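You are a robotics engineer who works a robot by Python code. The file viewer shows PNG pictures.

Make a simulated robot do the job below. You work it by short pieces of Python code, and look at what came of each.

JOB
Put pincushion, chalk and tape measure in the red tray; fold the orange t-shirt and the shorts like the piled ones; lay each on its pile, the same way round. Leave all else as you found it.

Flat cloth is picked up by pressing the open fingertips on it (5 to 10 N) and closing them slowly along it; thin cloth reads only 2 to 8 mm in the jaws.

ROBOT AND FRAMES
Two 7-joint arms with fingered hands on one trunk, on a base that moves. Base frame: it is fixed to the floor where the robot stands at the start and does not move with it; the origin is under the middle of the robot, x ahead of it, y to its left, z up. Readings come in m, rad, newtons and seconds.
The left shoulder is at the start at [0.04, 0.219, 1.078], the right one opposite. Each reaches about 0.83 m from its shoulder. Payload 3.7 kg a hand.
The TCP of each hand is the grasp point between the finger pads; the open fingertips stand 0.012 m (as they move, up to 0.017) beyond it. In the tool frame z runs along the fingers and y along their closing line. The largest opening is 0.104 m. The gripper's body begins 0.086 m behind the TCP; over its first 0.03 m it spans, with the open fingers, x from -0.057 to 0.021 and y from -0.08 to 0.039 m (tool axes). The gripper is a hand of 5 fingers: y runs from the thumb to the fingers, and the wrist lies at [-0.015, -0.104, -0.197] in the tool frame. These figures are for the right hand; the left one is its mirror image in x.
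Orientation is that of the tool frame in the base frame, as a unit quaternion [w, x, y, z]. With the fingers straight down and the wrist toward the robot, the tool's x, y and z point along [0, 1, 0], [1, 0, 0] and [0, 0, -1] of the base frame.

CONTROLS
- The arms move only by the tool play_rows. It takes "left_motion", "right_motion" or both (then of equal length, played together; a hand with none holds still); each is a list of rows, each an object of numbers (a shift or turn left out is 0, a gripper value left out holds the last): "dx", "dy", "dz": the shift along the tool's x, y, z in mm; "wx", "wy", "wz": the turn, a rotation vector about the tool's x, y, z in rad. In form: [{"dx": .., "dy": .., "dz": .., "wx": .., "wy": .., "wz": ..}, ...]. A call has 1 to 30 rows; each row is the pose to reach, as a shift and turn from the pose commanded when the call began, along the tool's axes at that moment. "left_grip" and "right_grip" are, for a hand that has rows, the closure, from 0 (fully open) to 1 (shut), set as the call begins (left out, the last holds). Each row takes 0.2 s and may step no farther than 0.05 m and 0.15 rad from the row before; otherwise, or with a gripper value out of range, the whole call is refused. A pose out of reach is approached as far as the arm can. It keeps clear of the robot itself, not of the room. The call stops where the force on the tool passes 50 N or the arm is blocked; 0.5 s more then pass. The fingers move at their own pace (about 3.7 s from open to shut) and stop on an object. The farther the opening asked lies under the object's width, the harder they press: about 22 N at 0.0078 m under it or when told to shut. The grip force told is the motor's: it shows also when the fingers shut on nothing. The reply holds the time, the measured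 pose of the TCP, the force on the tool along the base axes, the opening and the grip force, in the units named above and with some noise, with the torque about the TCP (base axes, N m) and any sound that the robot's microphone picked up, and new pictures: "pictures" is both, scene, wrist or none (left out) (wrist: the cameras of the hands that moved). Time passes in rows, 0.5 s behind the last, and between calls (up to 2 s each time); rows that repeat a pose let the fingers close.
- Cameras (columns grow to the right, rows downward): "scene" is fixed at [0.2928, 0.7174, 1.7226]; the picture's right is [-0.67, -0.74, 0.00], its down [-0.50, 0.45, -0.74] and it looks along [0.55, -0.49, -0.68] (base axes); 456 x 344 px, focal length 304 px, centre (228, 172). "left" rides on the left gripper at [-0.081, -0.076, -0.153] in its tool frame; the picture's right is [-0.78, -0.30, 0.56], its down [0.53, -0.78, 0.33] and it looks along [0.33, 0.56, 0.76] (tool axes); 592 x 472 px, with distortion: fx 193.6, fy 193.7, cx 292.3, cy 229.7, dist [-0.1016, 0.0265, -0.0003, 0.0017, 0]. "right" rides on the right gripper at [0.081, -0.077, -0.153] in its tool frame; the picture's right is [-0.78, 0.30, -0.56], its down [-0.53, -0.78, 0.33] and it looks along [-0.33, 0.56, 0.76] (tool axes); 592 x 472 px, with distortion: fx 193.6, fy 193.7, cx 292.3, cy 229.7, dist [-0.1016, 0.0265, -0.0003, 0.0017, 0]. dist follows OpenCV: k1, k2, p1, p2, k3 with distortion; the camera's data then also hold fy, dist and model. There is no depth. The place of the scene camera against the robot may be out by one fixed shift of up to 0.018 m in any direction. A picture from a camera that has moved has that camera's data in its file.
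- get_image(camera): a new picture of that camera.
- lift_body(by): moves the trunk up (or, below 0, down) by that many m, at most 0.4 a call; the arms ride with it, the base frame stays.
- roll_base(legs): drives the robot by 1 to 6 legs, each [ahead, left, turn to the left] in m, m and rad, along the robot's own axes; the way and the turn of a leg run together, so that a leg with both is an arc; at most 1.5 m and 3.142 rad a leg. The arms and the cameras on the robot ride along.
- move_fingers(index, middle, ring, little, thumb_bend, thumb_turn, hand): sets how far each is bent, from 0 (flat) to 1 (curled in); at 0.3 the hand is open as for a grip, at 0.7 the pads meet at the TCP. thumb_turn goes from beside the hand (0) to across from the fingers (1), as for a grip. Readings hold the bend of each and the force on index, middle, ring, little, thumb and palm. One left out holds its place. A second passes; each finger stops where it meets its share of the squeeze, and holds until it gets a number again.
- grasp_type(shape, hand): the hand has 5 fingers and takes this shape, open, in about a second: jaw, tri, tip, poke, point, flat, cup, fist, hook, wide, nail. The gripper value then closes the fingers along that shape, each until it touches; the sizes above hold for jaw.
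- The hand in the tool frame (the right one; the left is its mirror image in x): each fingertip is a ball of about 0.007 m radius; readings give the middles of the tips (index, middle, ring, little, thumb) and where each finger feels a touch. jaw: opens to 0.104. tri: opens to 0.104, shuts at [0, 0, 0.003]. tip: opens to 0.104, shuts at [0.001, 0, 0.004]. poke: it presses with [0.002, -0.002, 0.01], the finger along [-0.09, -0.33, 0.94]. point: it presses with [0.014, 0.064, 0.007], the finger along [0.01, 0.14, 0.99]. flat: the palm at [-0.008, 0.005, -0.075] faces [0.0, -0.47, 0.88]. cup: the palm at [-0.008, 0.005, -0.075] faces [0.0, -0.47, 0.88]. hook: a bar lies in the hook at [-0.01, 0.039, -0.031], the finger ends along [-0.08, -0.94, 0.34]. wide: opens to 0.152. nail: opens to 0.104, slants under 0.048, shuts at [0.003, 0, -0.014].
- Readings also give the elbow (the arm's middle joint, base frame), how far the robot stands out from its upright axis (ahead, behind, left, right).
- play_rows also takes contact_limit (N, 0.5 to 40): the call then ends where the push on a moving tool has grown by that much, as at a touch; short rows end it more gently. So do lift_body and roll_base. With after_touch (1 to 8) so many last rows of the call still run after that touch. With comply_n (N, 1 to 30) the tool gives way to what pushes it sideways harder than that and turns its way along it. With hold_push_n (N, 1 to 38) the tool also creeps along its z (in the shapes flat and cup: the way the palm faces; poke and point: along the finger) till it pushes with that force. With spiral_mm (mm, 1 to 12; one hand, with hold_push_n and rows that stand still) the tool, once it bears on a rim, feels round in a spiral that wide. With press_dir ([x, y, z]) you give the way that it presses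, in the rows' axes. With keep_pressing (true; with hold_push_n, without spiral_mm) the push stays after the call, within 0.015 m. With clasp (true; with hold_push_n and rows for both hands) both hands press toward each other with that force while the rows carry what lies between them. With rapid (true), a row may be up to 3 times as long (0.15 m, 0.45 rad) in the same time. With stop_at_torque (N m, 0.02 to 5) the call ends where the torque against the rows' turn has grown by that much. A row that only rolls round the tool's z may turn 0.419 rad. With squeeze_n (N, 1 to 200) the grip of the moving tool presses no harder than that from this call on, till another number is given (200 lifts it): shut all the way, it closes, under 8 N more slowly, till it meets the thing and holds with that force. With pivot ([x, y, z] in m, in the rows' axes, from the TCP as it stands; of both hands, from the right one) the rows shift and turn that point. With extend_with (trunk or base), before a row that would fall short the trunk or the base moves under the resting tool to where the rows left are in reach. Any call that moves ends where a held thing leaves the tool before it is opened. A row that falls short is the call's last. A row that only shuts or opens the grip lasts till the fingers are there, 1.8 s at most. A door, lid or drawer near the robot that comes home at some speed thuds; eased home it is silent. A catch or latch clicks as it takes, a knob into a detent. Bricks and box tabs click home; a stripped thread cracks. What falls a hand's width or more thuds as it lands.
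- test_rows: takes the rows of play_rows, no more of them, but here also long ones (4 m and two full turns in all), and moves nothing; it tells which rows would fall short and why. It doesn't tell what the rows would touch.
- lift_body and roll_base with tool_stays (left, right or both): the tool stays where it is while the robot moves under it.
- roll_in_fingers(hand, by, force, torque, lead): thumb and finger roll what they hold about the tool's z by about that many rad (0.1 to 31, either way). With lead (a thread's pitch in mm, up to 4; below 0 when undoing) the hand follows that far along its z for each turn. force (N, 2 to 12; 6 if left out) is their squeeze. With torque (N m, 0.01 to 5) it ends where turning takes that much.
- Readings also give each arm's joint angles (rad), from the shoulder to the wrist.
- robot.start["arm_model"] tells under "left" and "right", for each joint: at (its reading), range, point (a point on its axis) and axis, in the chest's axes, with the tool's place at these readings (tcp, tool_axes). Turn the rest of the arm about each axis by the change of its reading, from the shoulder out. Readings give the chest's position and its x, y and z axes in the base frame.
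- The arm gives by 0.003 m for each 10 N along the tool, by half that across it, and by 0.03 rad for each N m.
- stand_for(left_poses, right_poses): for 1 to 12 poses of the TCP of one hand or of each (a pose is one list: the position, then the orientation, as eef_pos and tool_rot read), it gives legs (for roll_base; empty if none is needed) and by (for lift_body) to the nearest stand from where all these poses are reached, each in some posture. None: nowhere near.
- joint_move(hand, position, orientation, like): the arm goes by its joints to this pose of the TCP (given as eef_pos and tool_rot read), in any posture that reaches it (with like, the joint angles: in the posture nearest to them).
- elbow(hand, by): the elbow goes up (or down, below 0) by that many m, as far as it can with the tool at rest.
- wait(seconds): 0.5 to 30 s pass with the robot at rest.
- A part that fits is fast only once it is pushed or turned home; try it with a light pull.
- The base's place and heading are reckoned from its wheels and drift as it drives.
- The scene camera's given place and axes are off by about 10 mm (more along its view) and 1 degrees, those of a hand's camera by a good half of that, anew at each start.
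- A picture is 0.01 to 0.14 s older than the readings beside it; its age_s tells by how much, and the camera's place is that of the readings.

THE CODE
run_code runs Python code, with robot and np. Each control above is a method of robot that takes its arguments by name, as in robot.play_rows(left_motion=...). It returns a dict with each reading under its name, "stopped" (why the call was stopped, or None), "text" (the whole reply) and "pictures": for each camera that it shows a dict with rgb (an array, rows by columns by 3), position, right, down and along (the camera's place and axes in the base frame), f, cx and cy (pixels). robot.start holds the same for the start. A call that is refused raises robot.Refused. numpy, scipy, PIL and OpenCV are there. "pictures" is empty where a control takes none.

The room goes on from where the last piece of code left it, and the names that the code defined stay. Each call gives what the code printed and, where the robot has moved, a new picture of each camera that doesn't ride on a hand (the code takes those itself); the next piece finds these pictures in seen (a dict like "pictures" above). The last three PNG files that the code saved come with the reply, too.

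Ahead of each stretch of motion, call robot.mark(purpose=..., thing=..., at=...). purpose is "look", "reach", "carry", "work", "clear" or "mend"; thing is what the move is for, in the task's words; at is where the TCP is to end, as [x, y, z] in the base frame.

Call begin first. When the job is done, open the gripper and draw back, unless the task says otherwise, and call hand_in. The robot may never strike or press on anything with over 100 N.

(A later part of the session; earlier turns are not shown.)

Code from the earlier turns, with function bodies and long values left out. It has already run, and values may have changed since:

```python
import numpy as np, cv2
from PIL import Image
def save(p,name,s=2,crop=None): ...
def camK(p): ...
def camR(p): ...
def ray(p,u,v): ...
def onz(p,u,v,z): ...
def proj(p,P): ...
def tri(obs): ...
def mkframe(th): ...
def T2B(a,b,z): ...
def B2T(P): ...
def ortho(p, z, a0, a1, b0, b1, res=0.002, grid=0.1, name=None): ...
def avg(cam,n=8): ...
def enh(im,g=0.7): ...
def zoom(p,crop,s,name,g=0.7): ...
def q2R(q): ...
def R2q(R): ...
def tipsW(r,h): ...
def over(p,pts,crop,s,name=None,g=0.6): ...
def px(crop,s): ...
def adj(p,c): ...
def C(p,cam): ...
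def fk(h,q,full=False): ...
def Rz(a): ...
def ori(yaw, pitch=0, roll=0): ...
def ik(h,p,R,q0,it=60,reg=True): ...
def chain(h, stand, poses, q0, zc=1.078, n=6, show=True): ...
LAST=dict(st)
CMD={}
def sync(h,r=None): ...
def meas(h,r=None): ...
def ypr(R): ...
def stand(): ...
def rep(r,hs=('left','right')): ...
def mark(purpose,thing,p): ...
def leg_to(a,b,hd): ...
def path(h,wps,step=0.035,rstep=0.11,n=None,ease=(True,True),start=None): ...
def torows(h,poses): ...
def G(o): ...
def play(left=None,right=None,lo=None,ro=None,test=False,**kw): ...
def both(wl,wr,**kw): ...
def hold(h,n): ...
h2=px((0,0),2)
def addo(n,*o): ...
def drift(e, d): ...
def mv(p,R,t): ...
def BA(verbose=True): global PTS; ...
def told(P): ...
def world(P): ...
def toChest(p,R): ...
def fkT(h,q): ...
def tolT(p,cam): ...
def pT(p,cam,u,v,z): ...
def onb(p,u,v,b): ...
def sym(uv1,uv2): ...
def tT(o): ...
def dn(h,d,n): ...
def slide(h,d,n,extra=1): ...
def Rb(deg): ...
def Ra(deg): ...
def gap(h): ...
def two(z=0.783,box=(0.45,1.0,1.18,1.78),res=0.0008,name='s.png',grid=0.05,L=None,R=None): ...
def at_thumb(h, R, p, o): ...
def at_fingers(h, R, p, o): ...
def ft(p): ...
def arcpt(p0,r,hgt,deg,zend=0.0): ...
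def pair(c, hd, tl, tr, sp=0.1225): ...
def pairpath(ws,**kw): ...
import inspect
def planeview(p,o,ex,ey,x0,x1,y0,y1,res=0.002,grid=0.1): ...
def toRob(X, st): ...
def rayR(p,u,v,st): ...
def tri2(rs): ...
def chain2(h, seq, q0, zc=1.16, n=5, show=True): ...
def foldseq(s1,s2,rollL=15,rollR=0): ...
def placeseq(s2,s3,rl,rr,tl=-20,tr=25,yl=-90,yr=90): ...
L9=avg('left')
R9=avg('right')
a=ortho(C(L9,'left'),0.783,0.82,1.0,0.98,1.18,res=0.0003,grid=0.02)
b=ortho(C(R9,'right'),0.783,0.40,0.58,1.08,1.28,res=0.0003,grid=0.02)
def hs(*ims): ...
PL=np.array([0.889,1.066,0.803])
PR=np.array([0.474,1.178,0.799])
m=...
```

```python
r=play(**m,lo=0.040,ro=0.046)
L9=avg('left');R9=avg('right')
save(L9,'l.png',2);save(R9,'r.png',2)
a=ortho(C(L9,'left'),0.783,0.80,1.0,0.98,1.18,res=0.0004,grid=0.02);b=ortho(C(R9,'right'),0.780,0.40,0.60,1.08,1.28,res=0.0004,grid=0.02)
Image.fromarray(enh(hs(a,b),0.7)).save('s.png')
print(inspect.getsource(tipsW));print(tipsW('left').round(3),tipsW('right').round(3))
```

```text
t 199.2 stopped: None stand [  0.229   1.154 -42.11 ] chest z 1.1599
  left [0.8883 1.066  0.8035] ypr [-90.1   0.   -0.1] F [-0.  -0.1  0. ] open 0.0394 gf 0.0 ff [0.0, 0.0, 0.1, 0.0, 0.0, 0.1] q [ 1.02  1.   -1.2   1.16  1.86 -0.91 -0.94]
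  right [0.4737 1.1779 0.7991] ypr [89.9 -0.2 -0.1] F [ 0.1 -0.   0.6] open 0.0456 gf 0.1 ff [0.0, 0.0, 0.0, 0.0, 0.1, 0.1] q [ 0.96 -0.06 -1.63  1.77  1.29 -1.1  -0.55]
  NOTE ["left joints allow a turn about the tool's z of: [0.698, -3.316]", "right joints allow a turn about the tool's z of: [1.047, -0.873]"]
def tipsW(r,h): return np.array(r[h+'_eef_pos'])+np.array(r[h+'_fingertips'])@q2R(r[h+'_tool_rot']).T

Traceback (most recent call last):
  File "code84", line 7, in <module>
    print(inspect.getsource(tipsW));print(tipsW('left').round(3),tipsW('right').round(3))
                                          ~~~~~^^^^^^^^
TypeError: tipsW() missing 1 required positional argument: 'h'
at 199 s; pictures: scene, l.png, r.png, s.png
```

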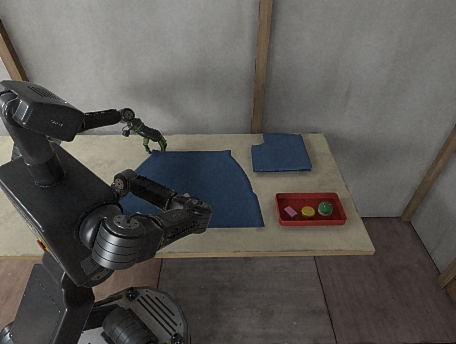

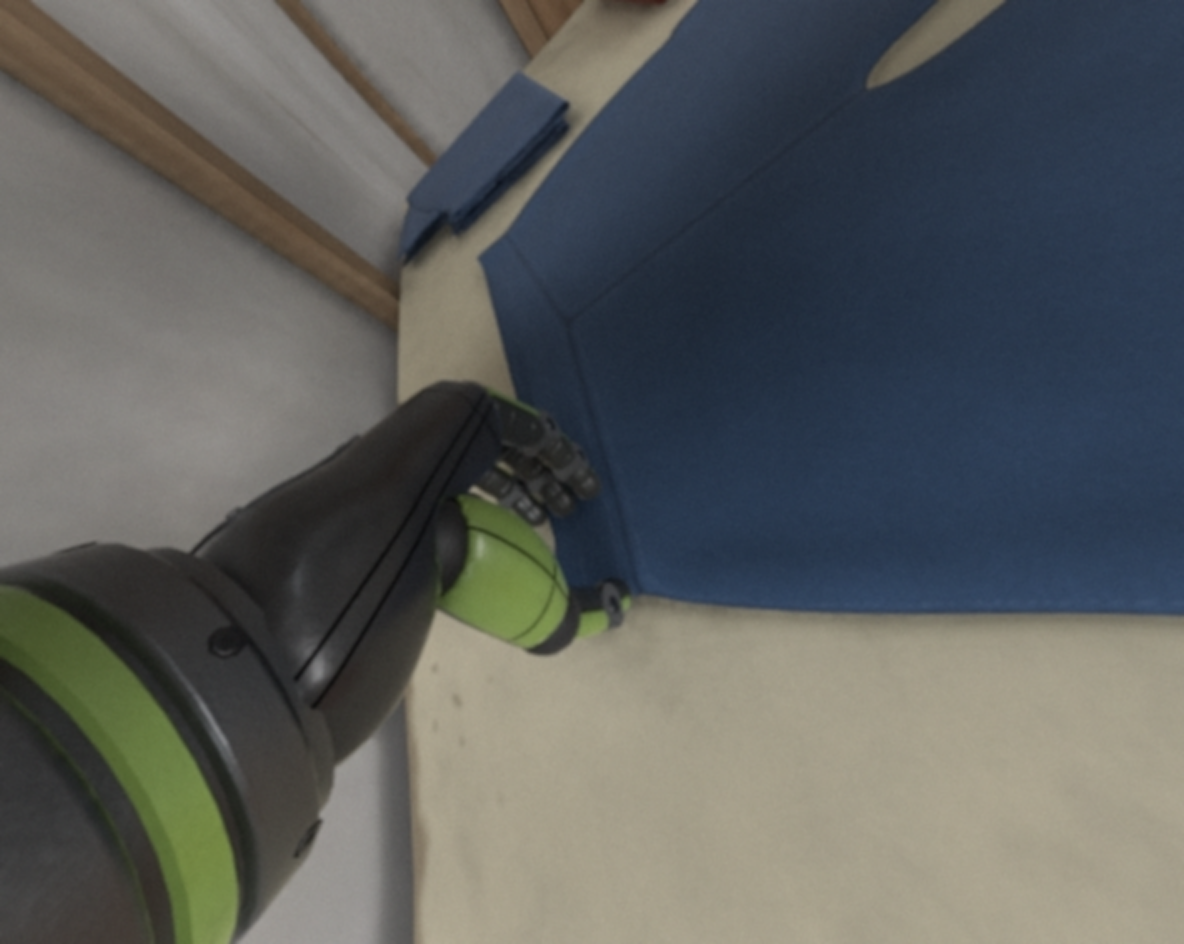

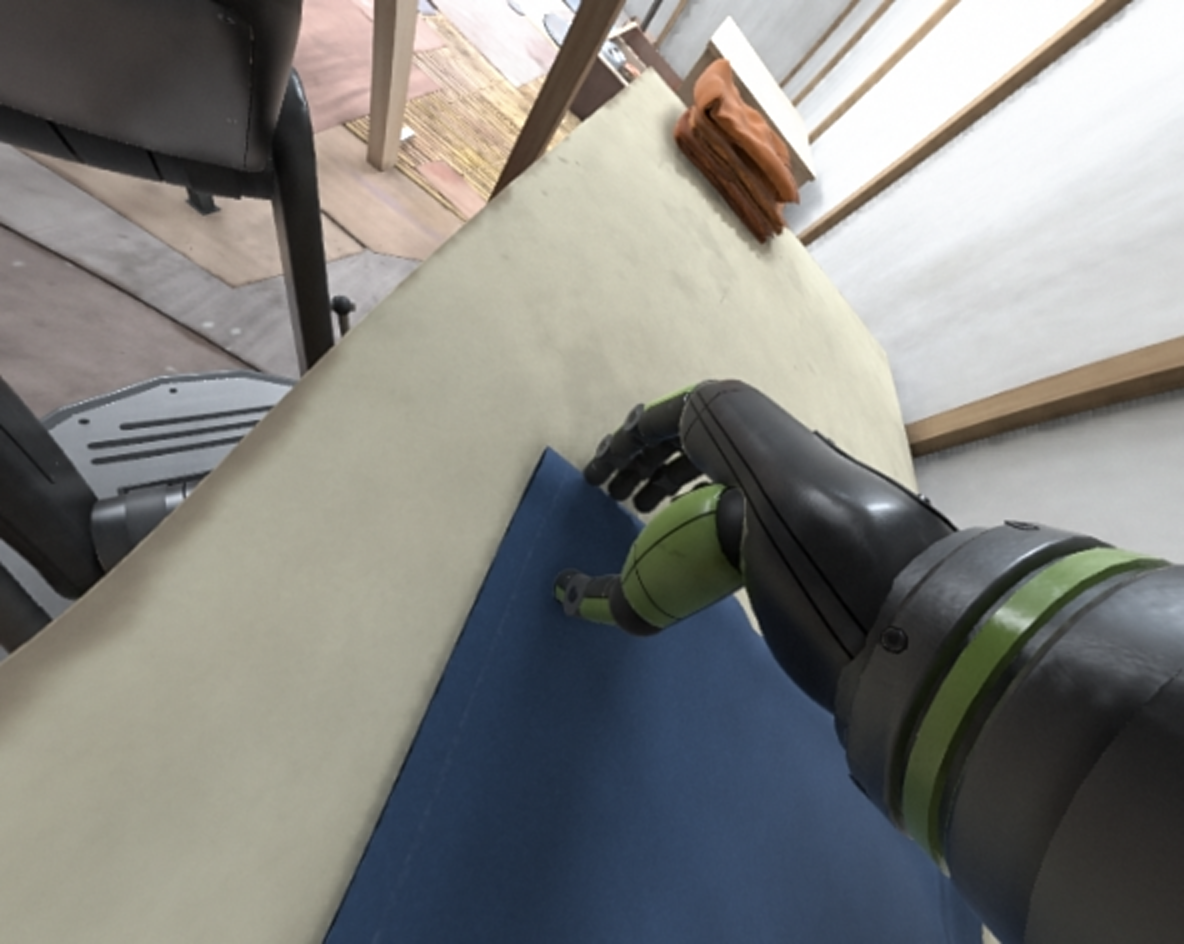

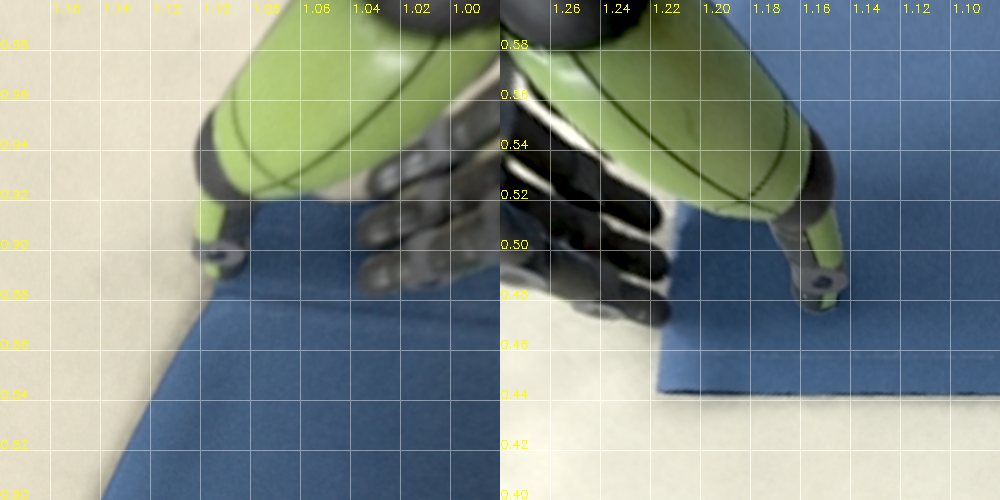

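```python
L9=avg('left',24)
zoom(L9,(190,25,300,140),9,'zl.png',0.5)
Image.fromarray(enh(ortho(C(L9,'left'),0.798,0.70,1.12,0.26,0.68,res=0.0005,grid=0.05),0.5)).save('s.png')
```

```text
at 199 s; pictures: zl.png, s.png
```

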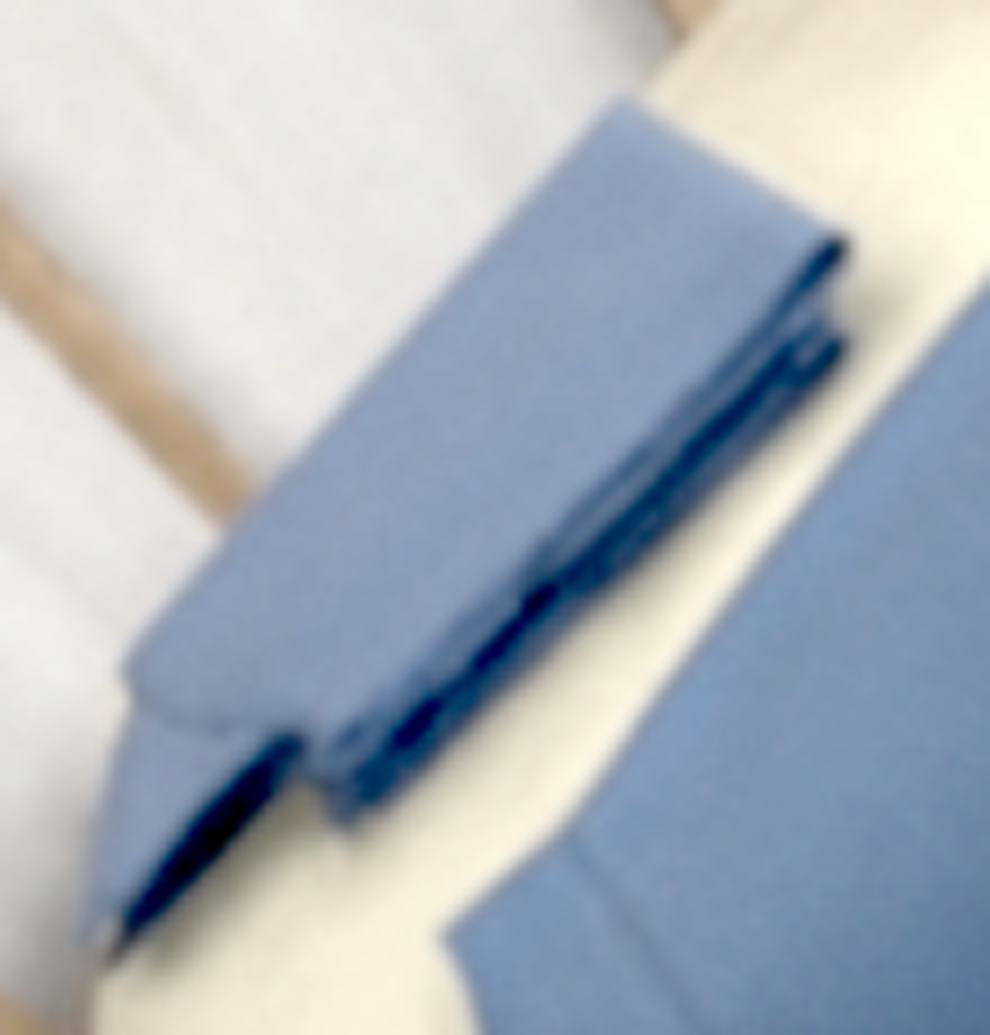

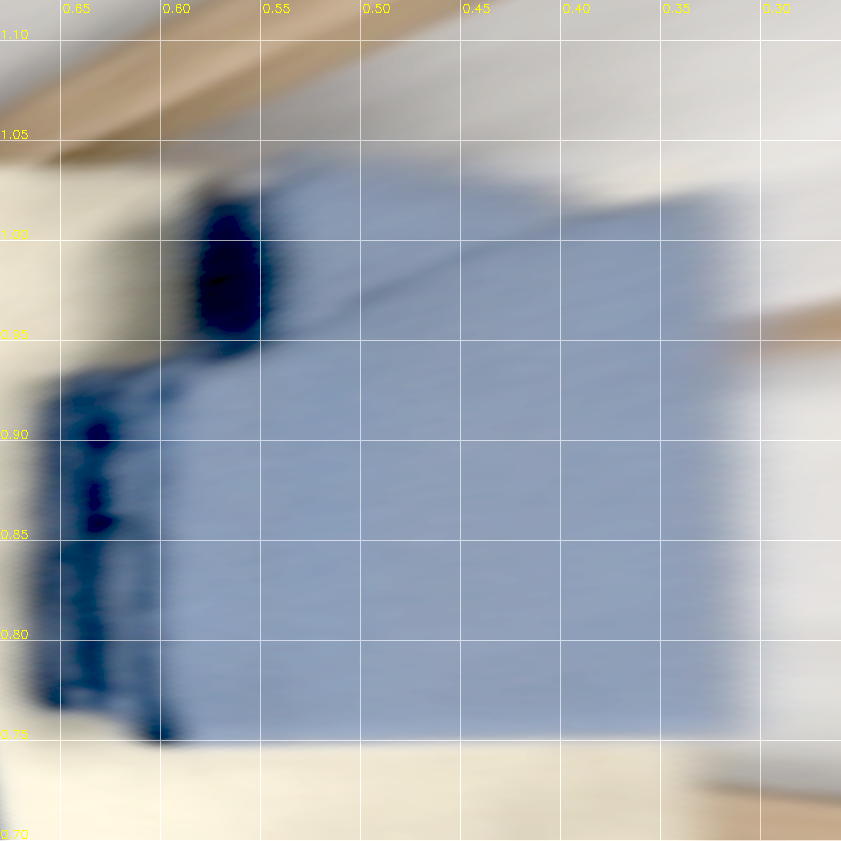

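```python
mark('work','shorts',(0.889,1.044,0.792))
r=play(left=dn('left',0.010,3)+[dn('left',0.010,3)[-1]]*3,right=dn('right',0.006,3)+[dn('right',0.006,3)[-1]]*3,hold_push_n=7)
print(gap('left'),gap('right'))
```

```text
t 200.9 stopped: None stand [  0.229   1.154 -42.11 ] chest z 1.1599
  left [0.889  1.0657 0.7924] ypr [-89.8   0.6   0.1] F [1.1 1.6 7.9] open 0.0392 gf 0.0 ff [0.0, 0.1, 0.0, 0.0, 0.1, 0.0] q [ 0.99  0.98 -1.19  1.14  1.87 -0.89 -0.96]
  right [0.474  1.1788 0.7941] ypr [89.9 -0.1 -0.3] F [ 0.7 -1.   6.1] open 0.0456 gf 0.0 ff [0.0, 0.1, 0.0, 0.0, 0.0, 0.0] q [ 0.96 -0.06 -1.64  1.76  1.28 -1.09 -0.56]
  NOTE ["left joints allow a turn about the tool's z of: [0.698, -3.316]", "right joints allow a turn about the tool's z of: [1.047, -0.873]"]
  resync left off 0.0007 0.011
  resync right off 0.0014 0.006
(array([0.0536, 0.0545]), array([ 0.0012, -0.0273,  0.0027])) (array([0.0603, 0.0613]), array([ 0.    , -0.0305,  0.003 ]))
at 201 s; pictures: scene
```

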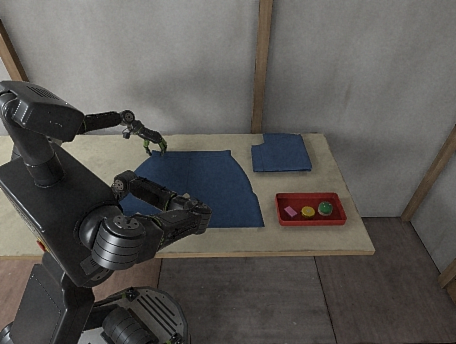

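```python
r=play(left=slide('left',0.018,8,2),right=slide('right',-0.018,8,2),lo=0,ro=0,hold_push_n=7)
print(gap('left'),gap('right'))
L9=avg('left');R9=avg('right')
zoom(L9,(200,170,400,350),5,'zl.png',0.6);zoom(R9,(200,170,400,350),5,'zr.png',0.7)
```

```text
t 203.4 stopped: None stand [  0.229   1.154 -42.11 ] chest z 1.1599
  left [0.8882 1.0472 0.7934] ypr [-89.9   0.3  -0. ] F [-1.   1.6  7.1] open 0.0 gf 21.7 ff [0.0, 0.1, 0.0, 0.0, 0.0, 0.1] q [ 1.01  0.94 -1.2   1.11  1.84 -0.9  -0.94]
  right [0.4733 1.1613 0.7953] ypr [90.1 -0.1 -0.3] F [-0.1 -0.8  7.7] open 0.0 gf 21.7 ff [0.1, 0.0, 0.0, 0.1, 0.1, 0.1] q [ 0.97 -0.01 -1.62  1.78  1.31 -1.1  -0.59]
  NOTE ["left joints allow a turn about the tool's z of: [0.698, -3.142]", "right joints allow a turn about the tool's z of: [1.222, -1.047]"]
  resync left off 0.0014 0.006
  resync right off 0.0014 0.003
(array([0.0174, 0.0206]), array([-0.0008, -0.0117,  0.003 ])) (array([0.0172, 0.0201]), array([-0.0016, -0.0127,  0.0033]))
at 203 s; pictures: scene, zl.png, zr.png
```

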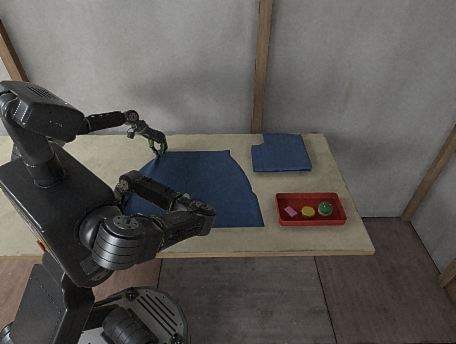

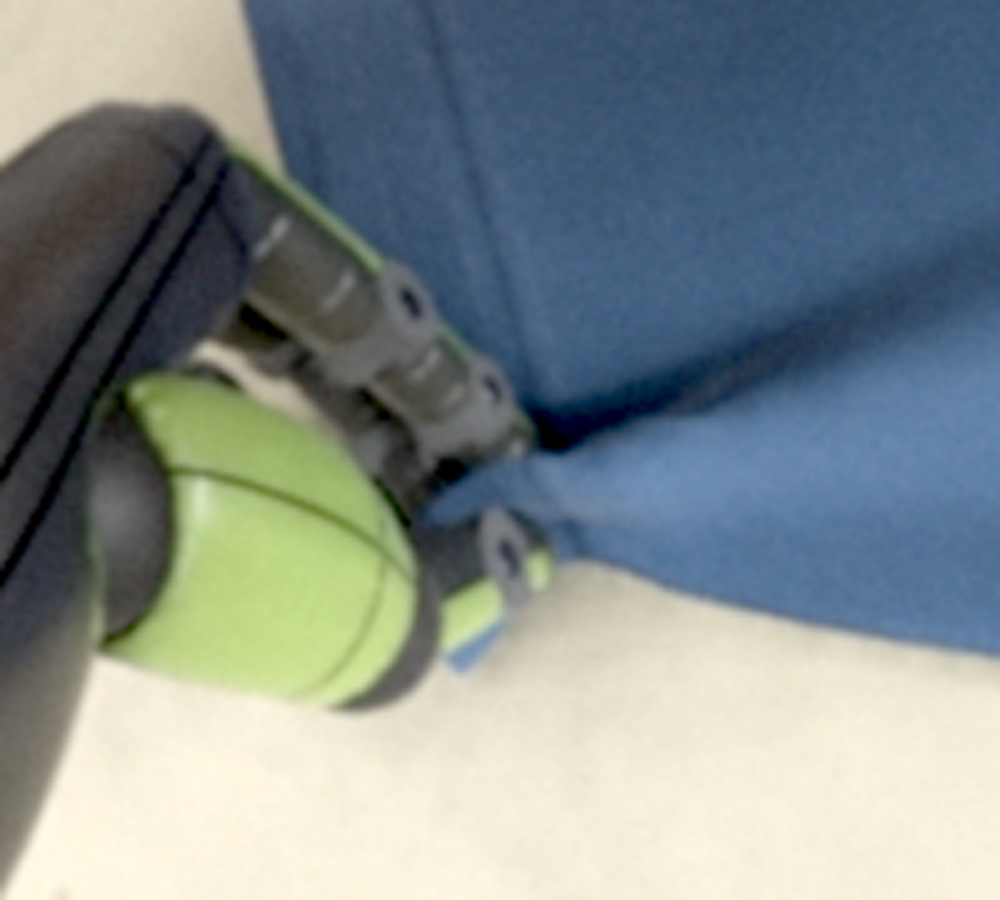

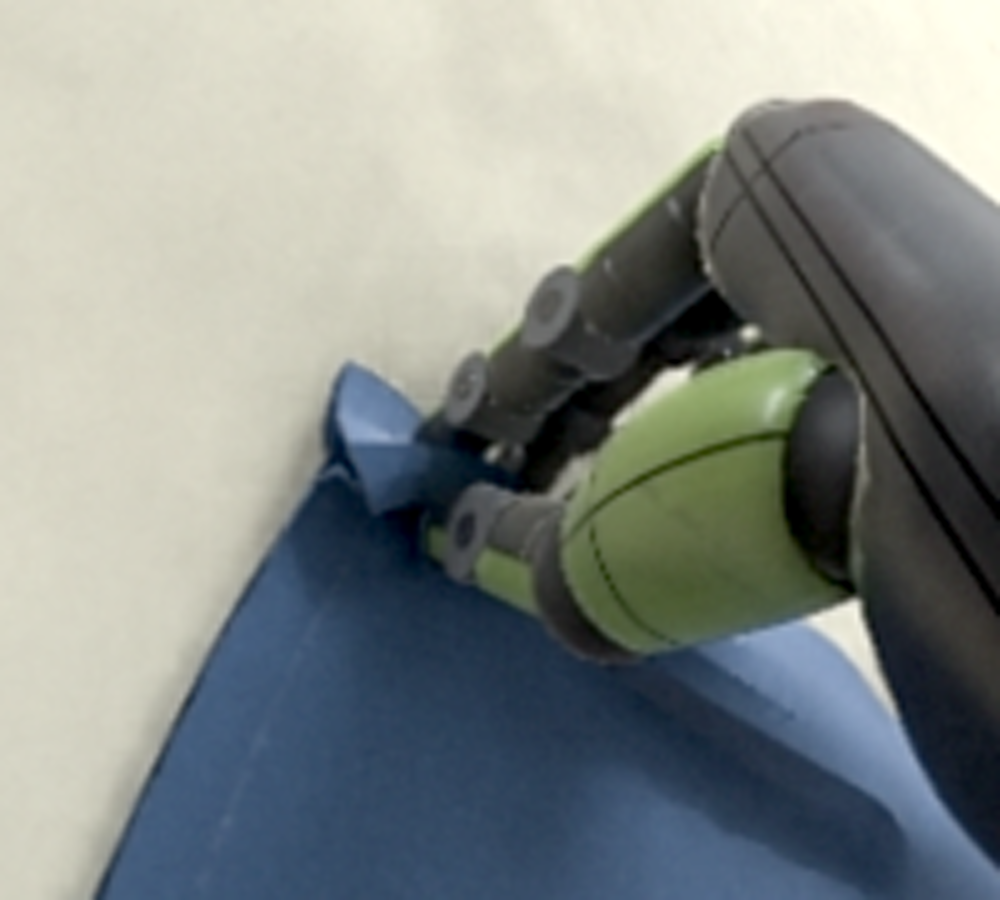

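```python
for h in CMD: CMD[h]=(CMD[h][0]-[0,0,0.003],CMD[h][1])
bc=0.897;z0=0.793
wl=[((0.888,bc+0.143,z0+0.035),ori(-90,0,2)),((0.888,bc+0.124,z0+0.077),ori(-90,0,7)),((0.888,bc+0.10,z0+0.106),ori(-90,0,12))]
wr=[((0.474,bc+0.243,z0+0.075),ori(90,1)),((0.474,bc+0.18,z0+0.165),ori(90,3)),((0.475,bc+0.10,z0+0.215),ori(90,6))]
m=both(wl,wr,step=0.025,rstep=0.09)
print(len(m['left']),[round(float(np.linalg.norm(a[0]-b[0])),4) for a,b in zip(m['left'],m['right'])],np.linalg.norm(CMD['left'][0]-CMD['right'][0]))
r=play(**m,test=True)
s1=stand();s2=s1+[0,-0.20,0]
Ls=[(s1,*m['left'][-1]),(s2,(0.888,bc-0.13,0.86),ori(-90,-12,15)),(s2,(0.888,bc-0.15,0.808),ori(-90,-22,15)),(s2,(0.888,bc-0.205,0.802),ori(-90,0,12))]
Rs=[(s1,*m['right'][-1]),(s2,(0.474,bc-0.2,0.93),ori(90,15)),(s2,(0.474,bc-0.264,0.808),ori(90,25)),(s2,(0.474,bc-0.33,0.802),ori(90,0))]
_=chain2('left',Ls,LAST['left_joint angles']);_=chain2('right',Rs,LAST['right_joint angles'])
```

```text
14 [0.43, 0.4293, 0.4285, 0.428, 0.4277, 0.4275, 0.4273, 0.4273, 0.4273, 0.4272, 0.4271, 0.4271, 0.4271, 0.4271] 0.43030381127756706
TEST every row is in reach
left fingertips at the last pose, as now bent (base frame): [[1.32, 0.146, 0.892], [1.332, 0.135, 0.896], [1.348, 0.128, 0.902], [1.355, 0.119, 0.918], [1.335, 0.156, 0.894]]
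right fingertips at the last pose, as now bent (base frame): [[1.016, 0.427, 1.003], [1.031, 0.416, 1.003], [1.039, 0.403, 1.006], [1.052, 0.392, 1.019], [1.013, 0.411, 1.003]]
l [0.888 0.997 0.899] rel [ 0.59  0.32 -0.26] err 0.000 sw 0.498 q [ 1.23  0.97 -1.26  1.37  1.54 -0.91 -0.6 ] marg 1.10 elb [0.71 1.35 1.1 ]
l [0.888 0.767 0.86 ] rel [ 0.61  0.3  -0.3 ] err 0.000 sw 0.525 q [ 1.29  0.77 -1.37  1.21  1.36 -1.01 -0.52] marg 1.00 elb [0.72 1.09 1.1 ]
l [0.888 0.747 0.808] rel [ 0.63  0.29 -0.35] err 0.000 sw 0.565 q [ 1.28  0.55 -1.44  0.92  1.31 -1.06 -0.57] marg 0.88 elb [0.7  1.02 1.08]
l [0.888 0.692 0.802] rel [ 0.66  0.25 -0.36] err 0.000 sw 0.567 q [ 1.15  0.57 -1.27  0.9   1.49 -0.76 -0.72] marg 0.87 elb [0.7  1.03 1.05]
r [0.475 0.997 1.008] rel [ 0.29  0.05 -0.15] err 0.000 sw 0.391 q [ 1.29  0.32 -1.14  1.89  1.95 -1.43 -0.76] marg 0.58 elb [0.28 0.7  1.08]
r [0.474 0.697 0.93 ] rel [ 0.35 -0.03 -0.23] err 0.000 sw 0.442 q [ 1.08  0.51 -1.1   1.66  2.03 -1.52 -1.23] marg 0.49 elb [0.21 0.49 1.03]
r [0.474 0.633 0.808] rel [ 0.4  -0.07 -0.35] err 0.000 sw 0.535 q [ 0.92  0.46 -1.11  1.14  2.06 -1.64 -1.75] marg 0.36 elb [0.21 0.51 0.99]
r [0.474 0.567 0.802] rel [ 0.44 -0.12 -0.36] err 0.000 sw 0.510 q [ 1.05  0.53 -1.22  1.3   1.77 -1.55 -1.64] marg 0.46 elb [0.2  0.49 1.02]
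at 203 s; pictures: scene
```

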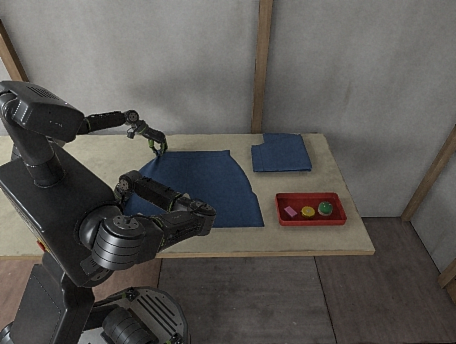

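```python
mark('work','shorts',(0.888,0.747,0.808))
r=play(**m)
print(gap('left'),gap('right'))
L9=avg('left');R9=avg('right')
save(L9,'l.png',2);save(R9,'r.png',2)
two(0.779,(0.33,1.12,0.50,1.30),0.00125)
```

```text
t 206.7 stopped: None stand [  0.229   1.154 -42.11 ] chest z 1.1604
  left [0.8878 0.9969 0.897 ] ypr [-90.2  -0.1  11.8] F [-1.3 -0.2 -0.5] open 0.0 gf 21.5 ff [0.1, 0.0, 0.0, 0.0, 0.0, 0.0] q [ 1.23  0.97 -1.25  1.39  1.53 -0.9  -0.58]
  right [0.4767 0.9942 1.007 ] ypr [89.9  6.1  0.1] F [ 1.   0.1 -0.3] open 0.0 gf 21.6 ff [0.1, 0.0, 0.0, 0.0, 0.1, 0.1] q [ 1.24  0.33 -1.09  1.9   1.92 -1.47 -0.74]
  NOTE ["left joints allow a turn about the tool's z of: [1.222, -3.491]", "right joints allow a turn about the tool's z of: [3.316, -2.443]"]
(array([0.0171, 0.0197]), array([-0.0015, -0.0096,  0.0029])) (array([0.0172, 0.0182]), array([-0.0037, -0.0117,  0.0026]))
at 208 s; pictures: scene, l.png, r.png, s.png
```

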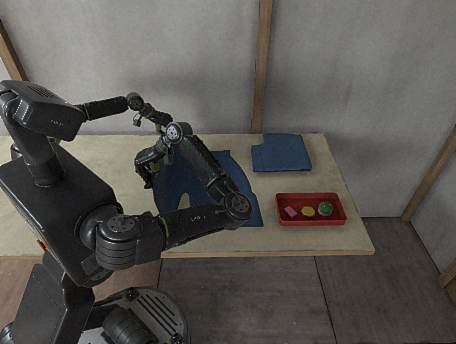

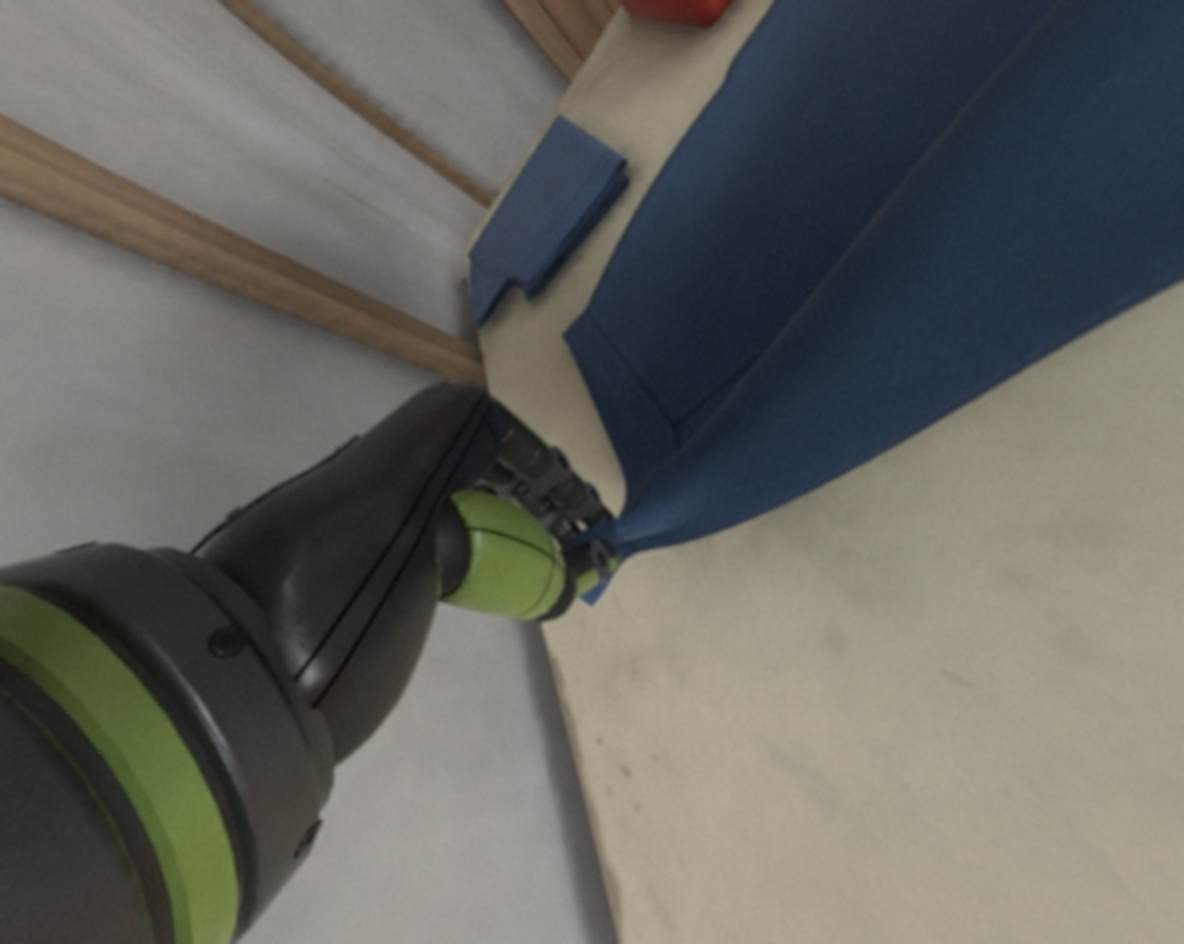

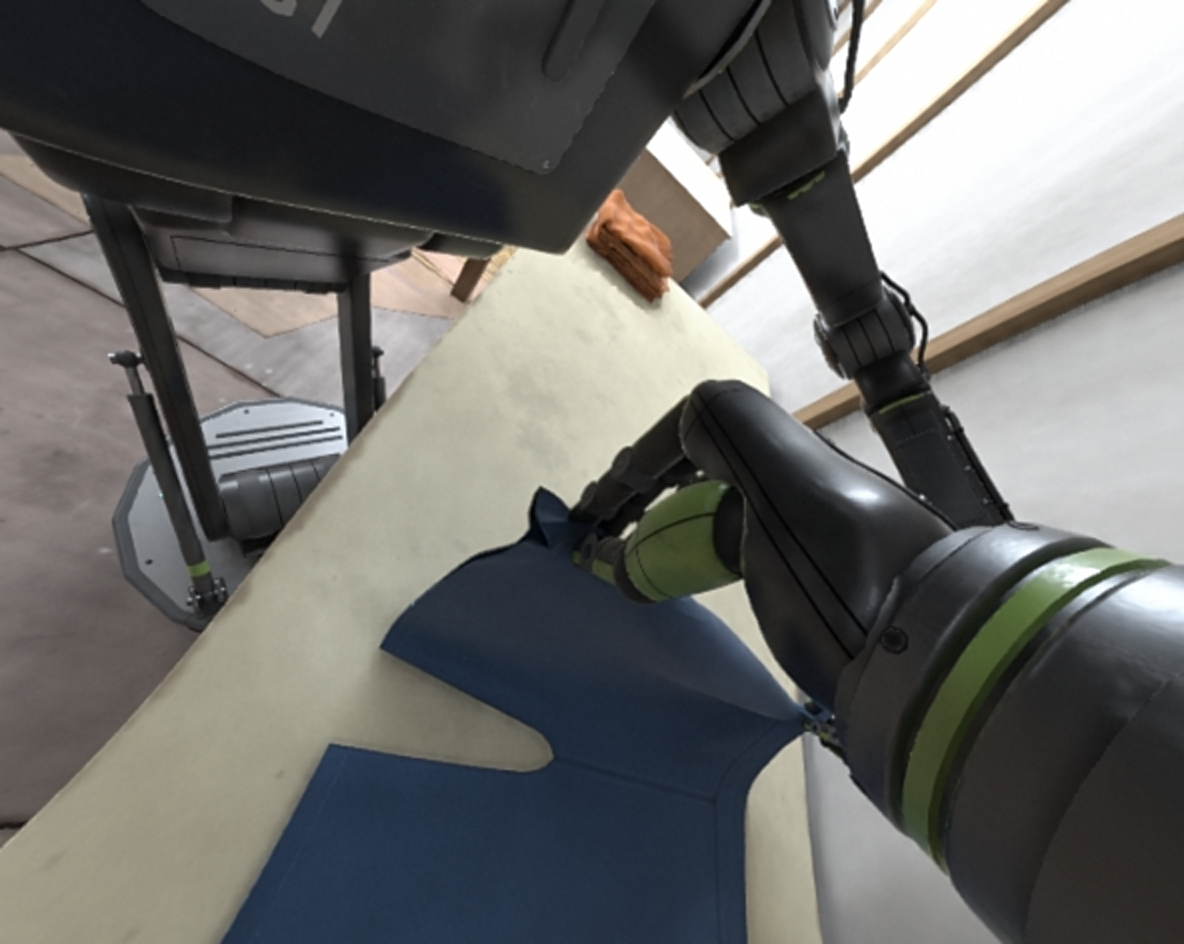

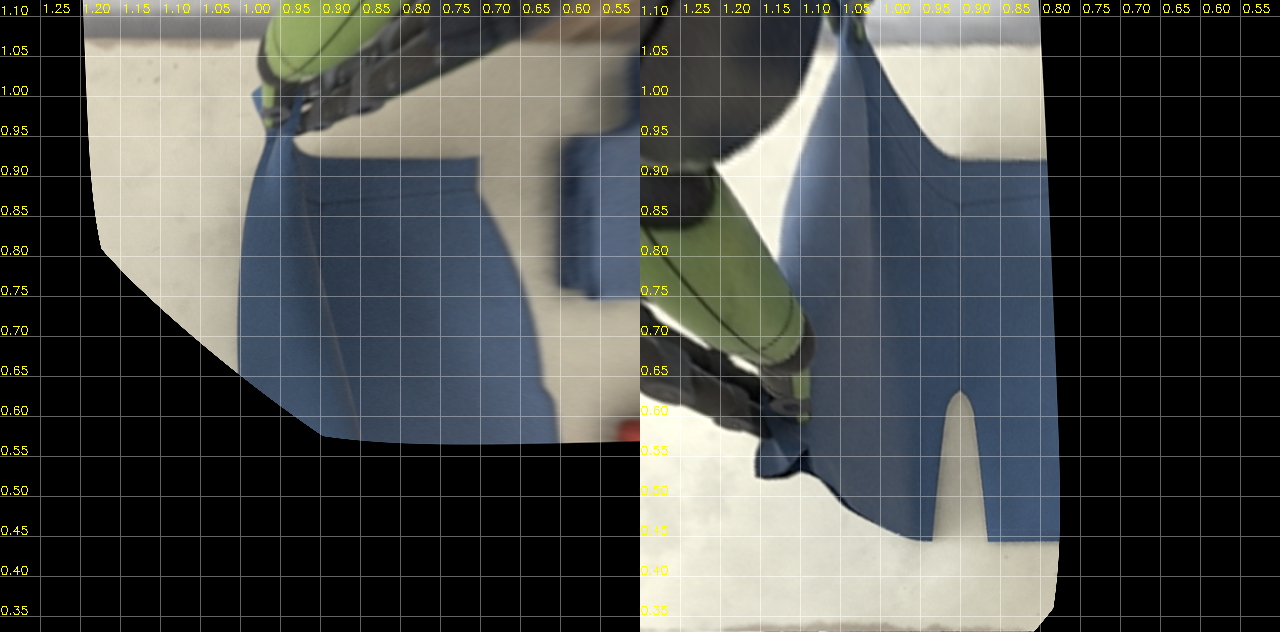

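```python
s1=stand();lg=leg_to(s1[0],s1[1]-0.20,s1[2]);print(lg)
rep(robot.roll_base(legs=[lg]));sync('left');sync('right')
print(gap('left'),gap('right'))
L9=avg('left');R9=avg('right')
save(L9,'l.png',2);save(R9,'r.png',2)
two(0.779,(0.33,1.12,0.40,1.20),0.00125)
```

```text
[0.13411175070693407, -0.1483712853699164, 0.0]
t 210.0 stopped: None stand [  0.235   0.954 -41.938] chest z 1.1603
  left [0.8872 0.7947 0.8974] ypr [-90.2  -0.1  11.8] F [-1.1 -0.1 -0.1] open 0.0 gf 22.4 ff [0.1, 0.1, 0.0, 0.0, 0.0, 0.0] q [ 1.23  0.97 -1.25  1.39  1.52 -0.91 -0.58]
  right [0.4757 0.7922 1.0067] ypr [89.8  6.   0.3] F [ 1.   0.1 -0.6] open 0.0 gf 22.1 ff [0.1, 0.0, 0.0, 0.1, 0.1, 0.0] q [ 1.24  0.33 -1.09  1.9   1.92 -1.47 -0.74]
(array([0.0171, 0.0197]), array([-0.0015, -0.0096,  0.0029])) (array([0.0172, 0.0182]), array([-0.0037, -0.0117,  0.0026]))
at 211 s; pictures: scene, l.png, r.png, s.png
```

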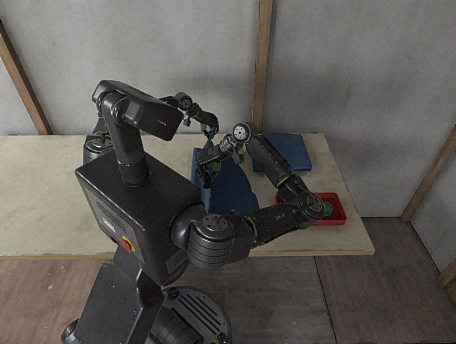

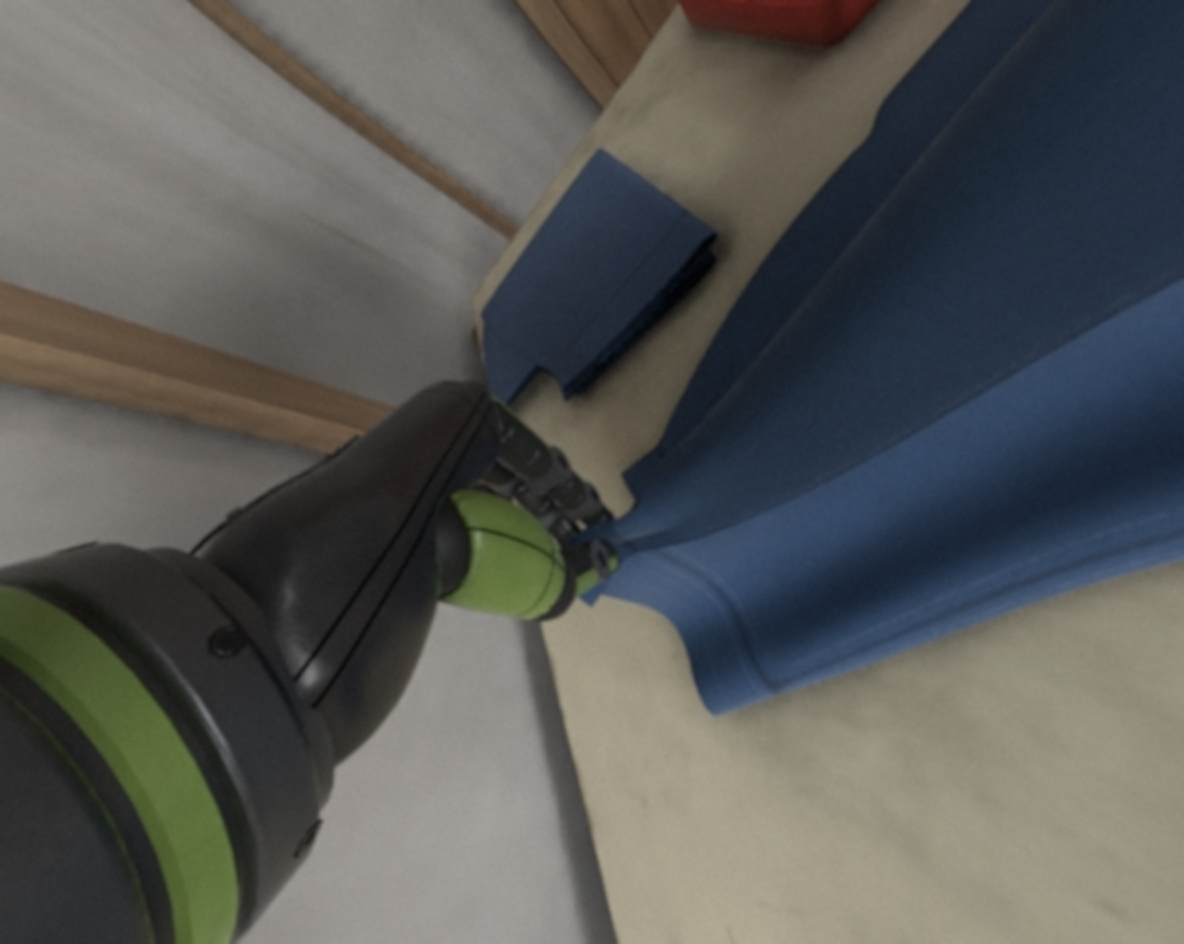

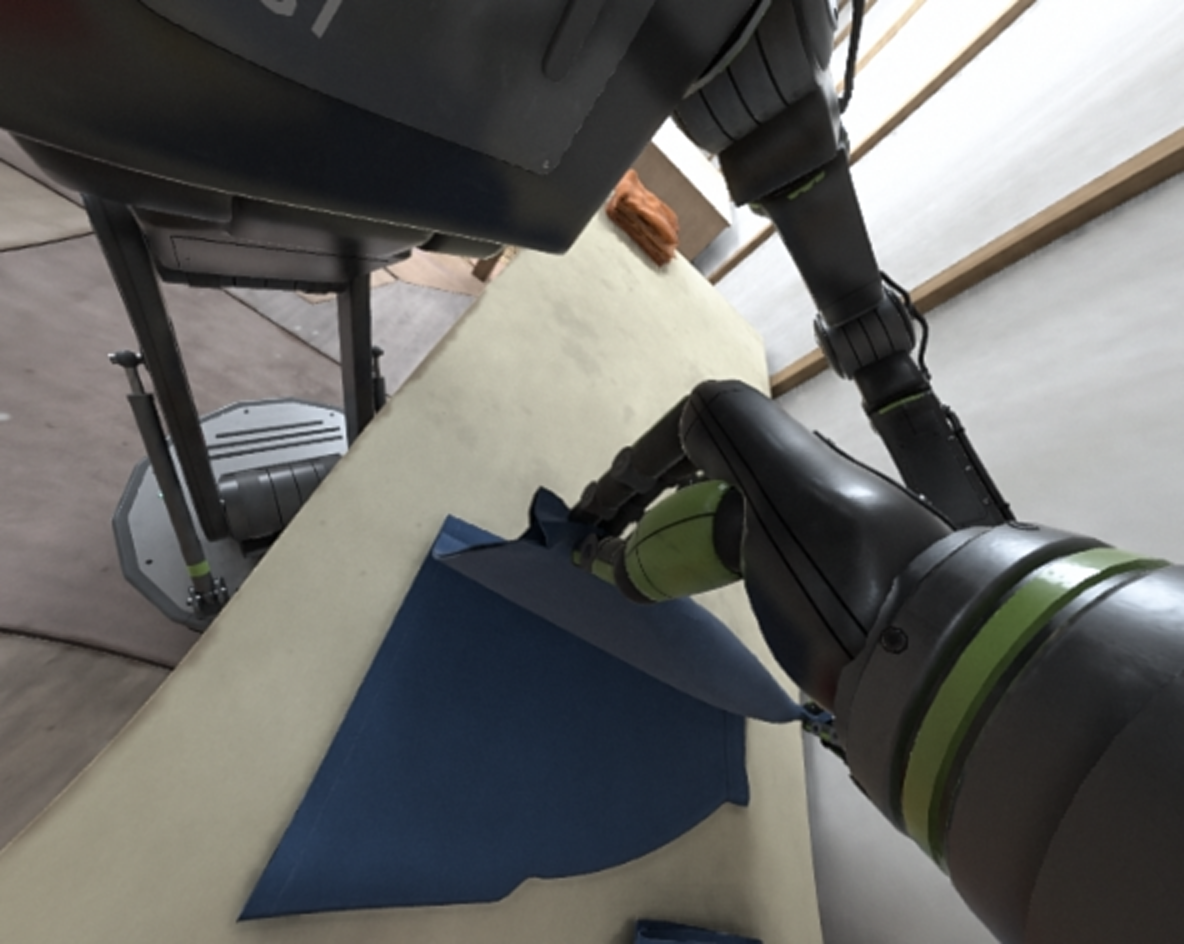

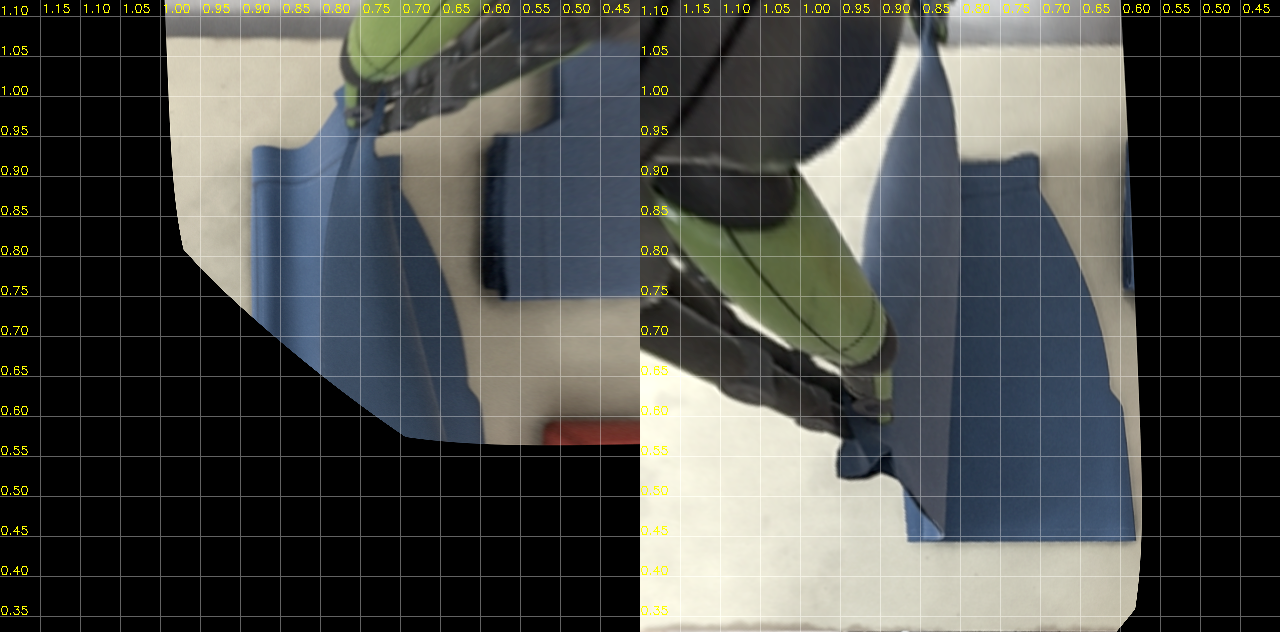

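```python
SC3=avg('scene',12)
zoom(R9,(190,230,310,330),8,'zr.png',0.6);zoom(SC3,(170,120,270,240),8,'zs.png',0.5)
zoom(L9,(280,220,480,380),5,'zl.png',0.6)
```

```text
at 211 s; pictures: zr.png, zs.png, zl.png
```

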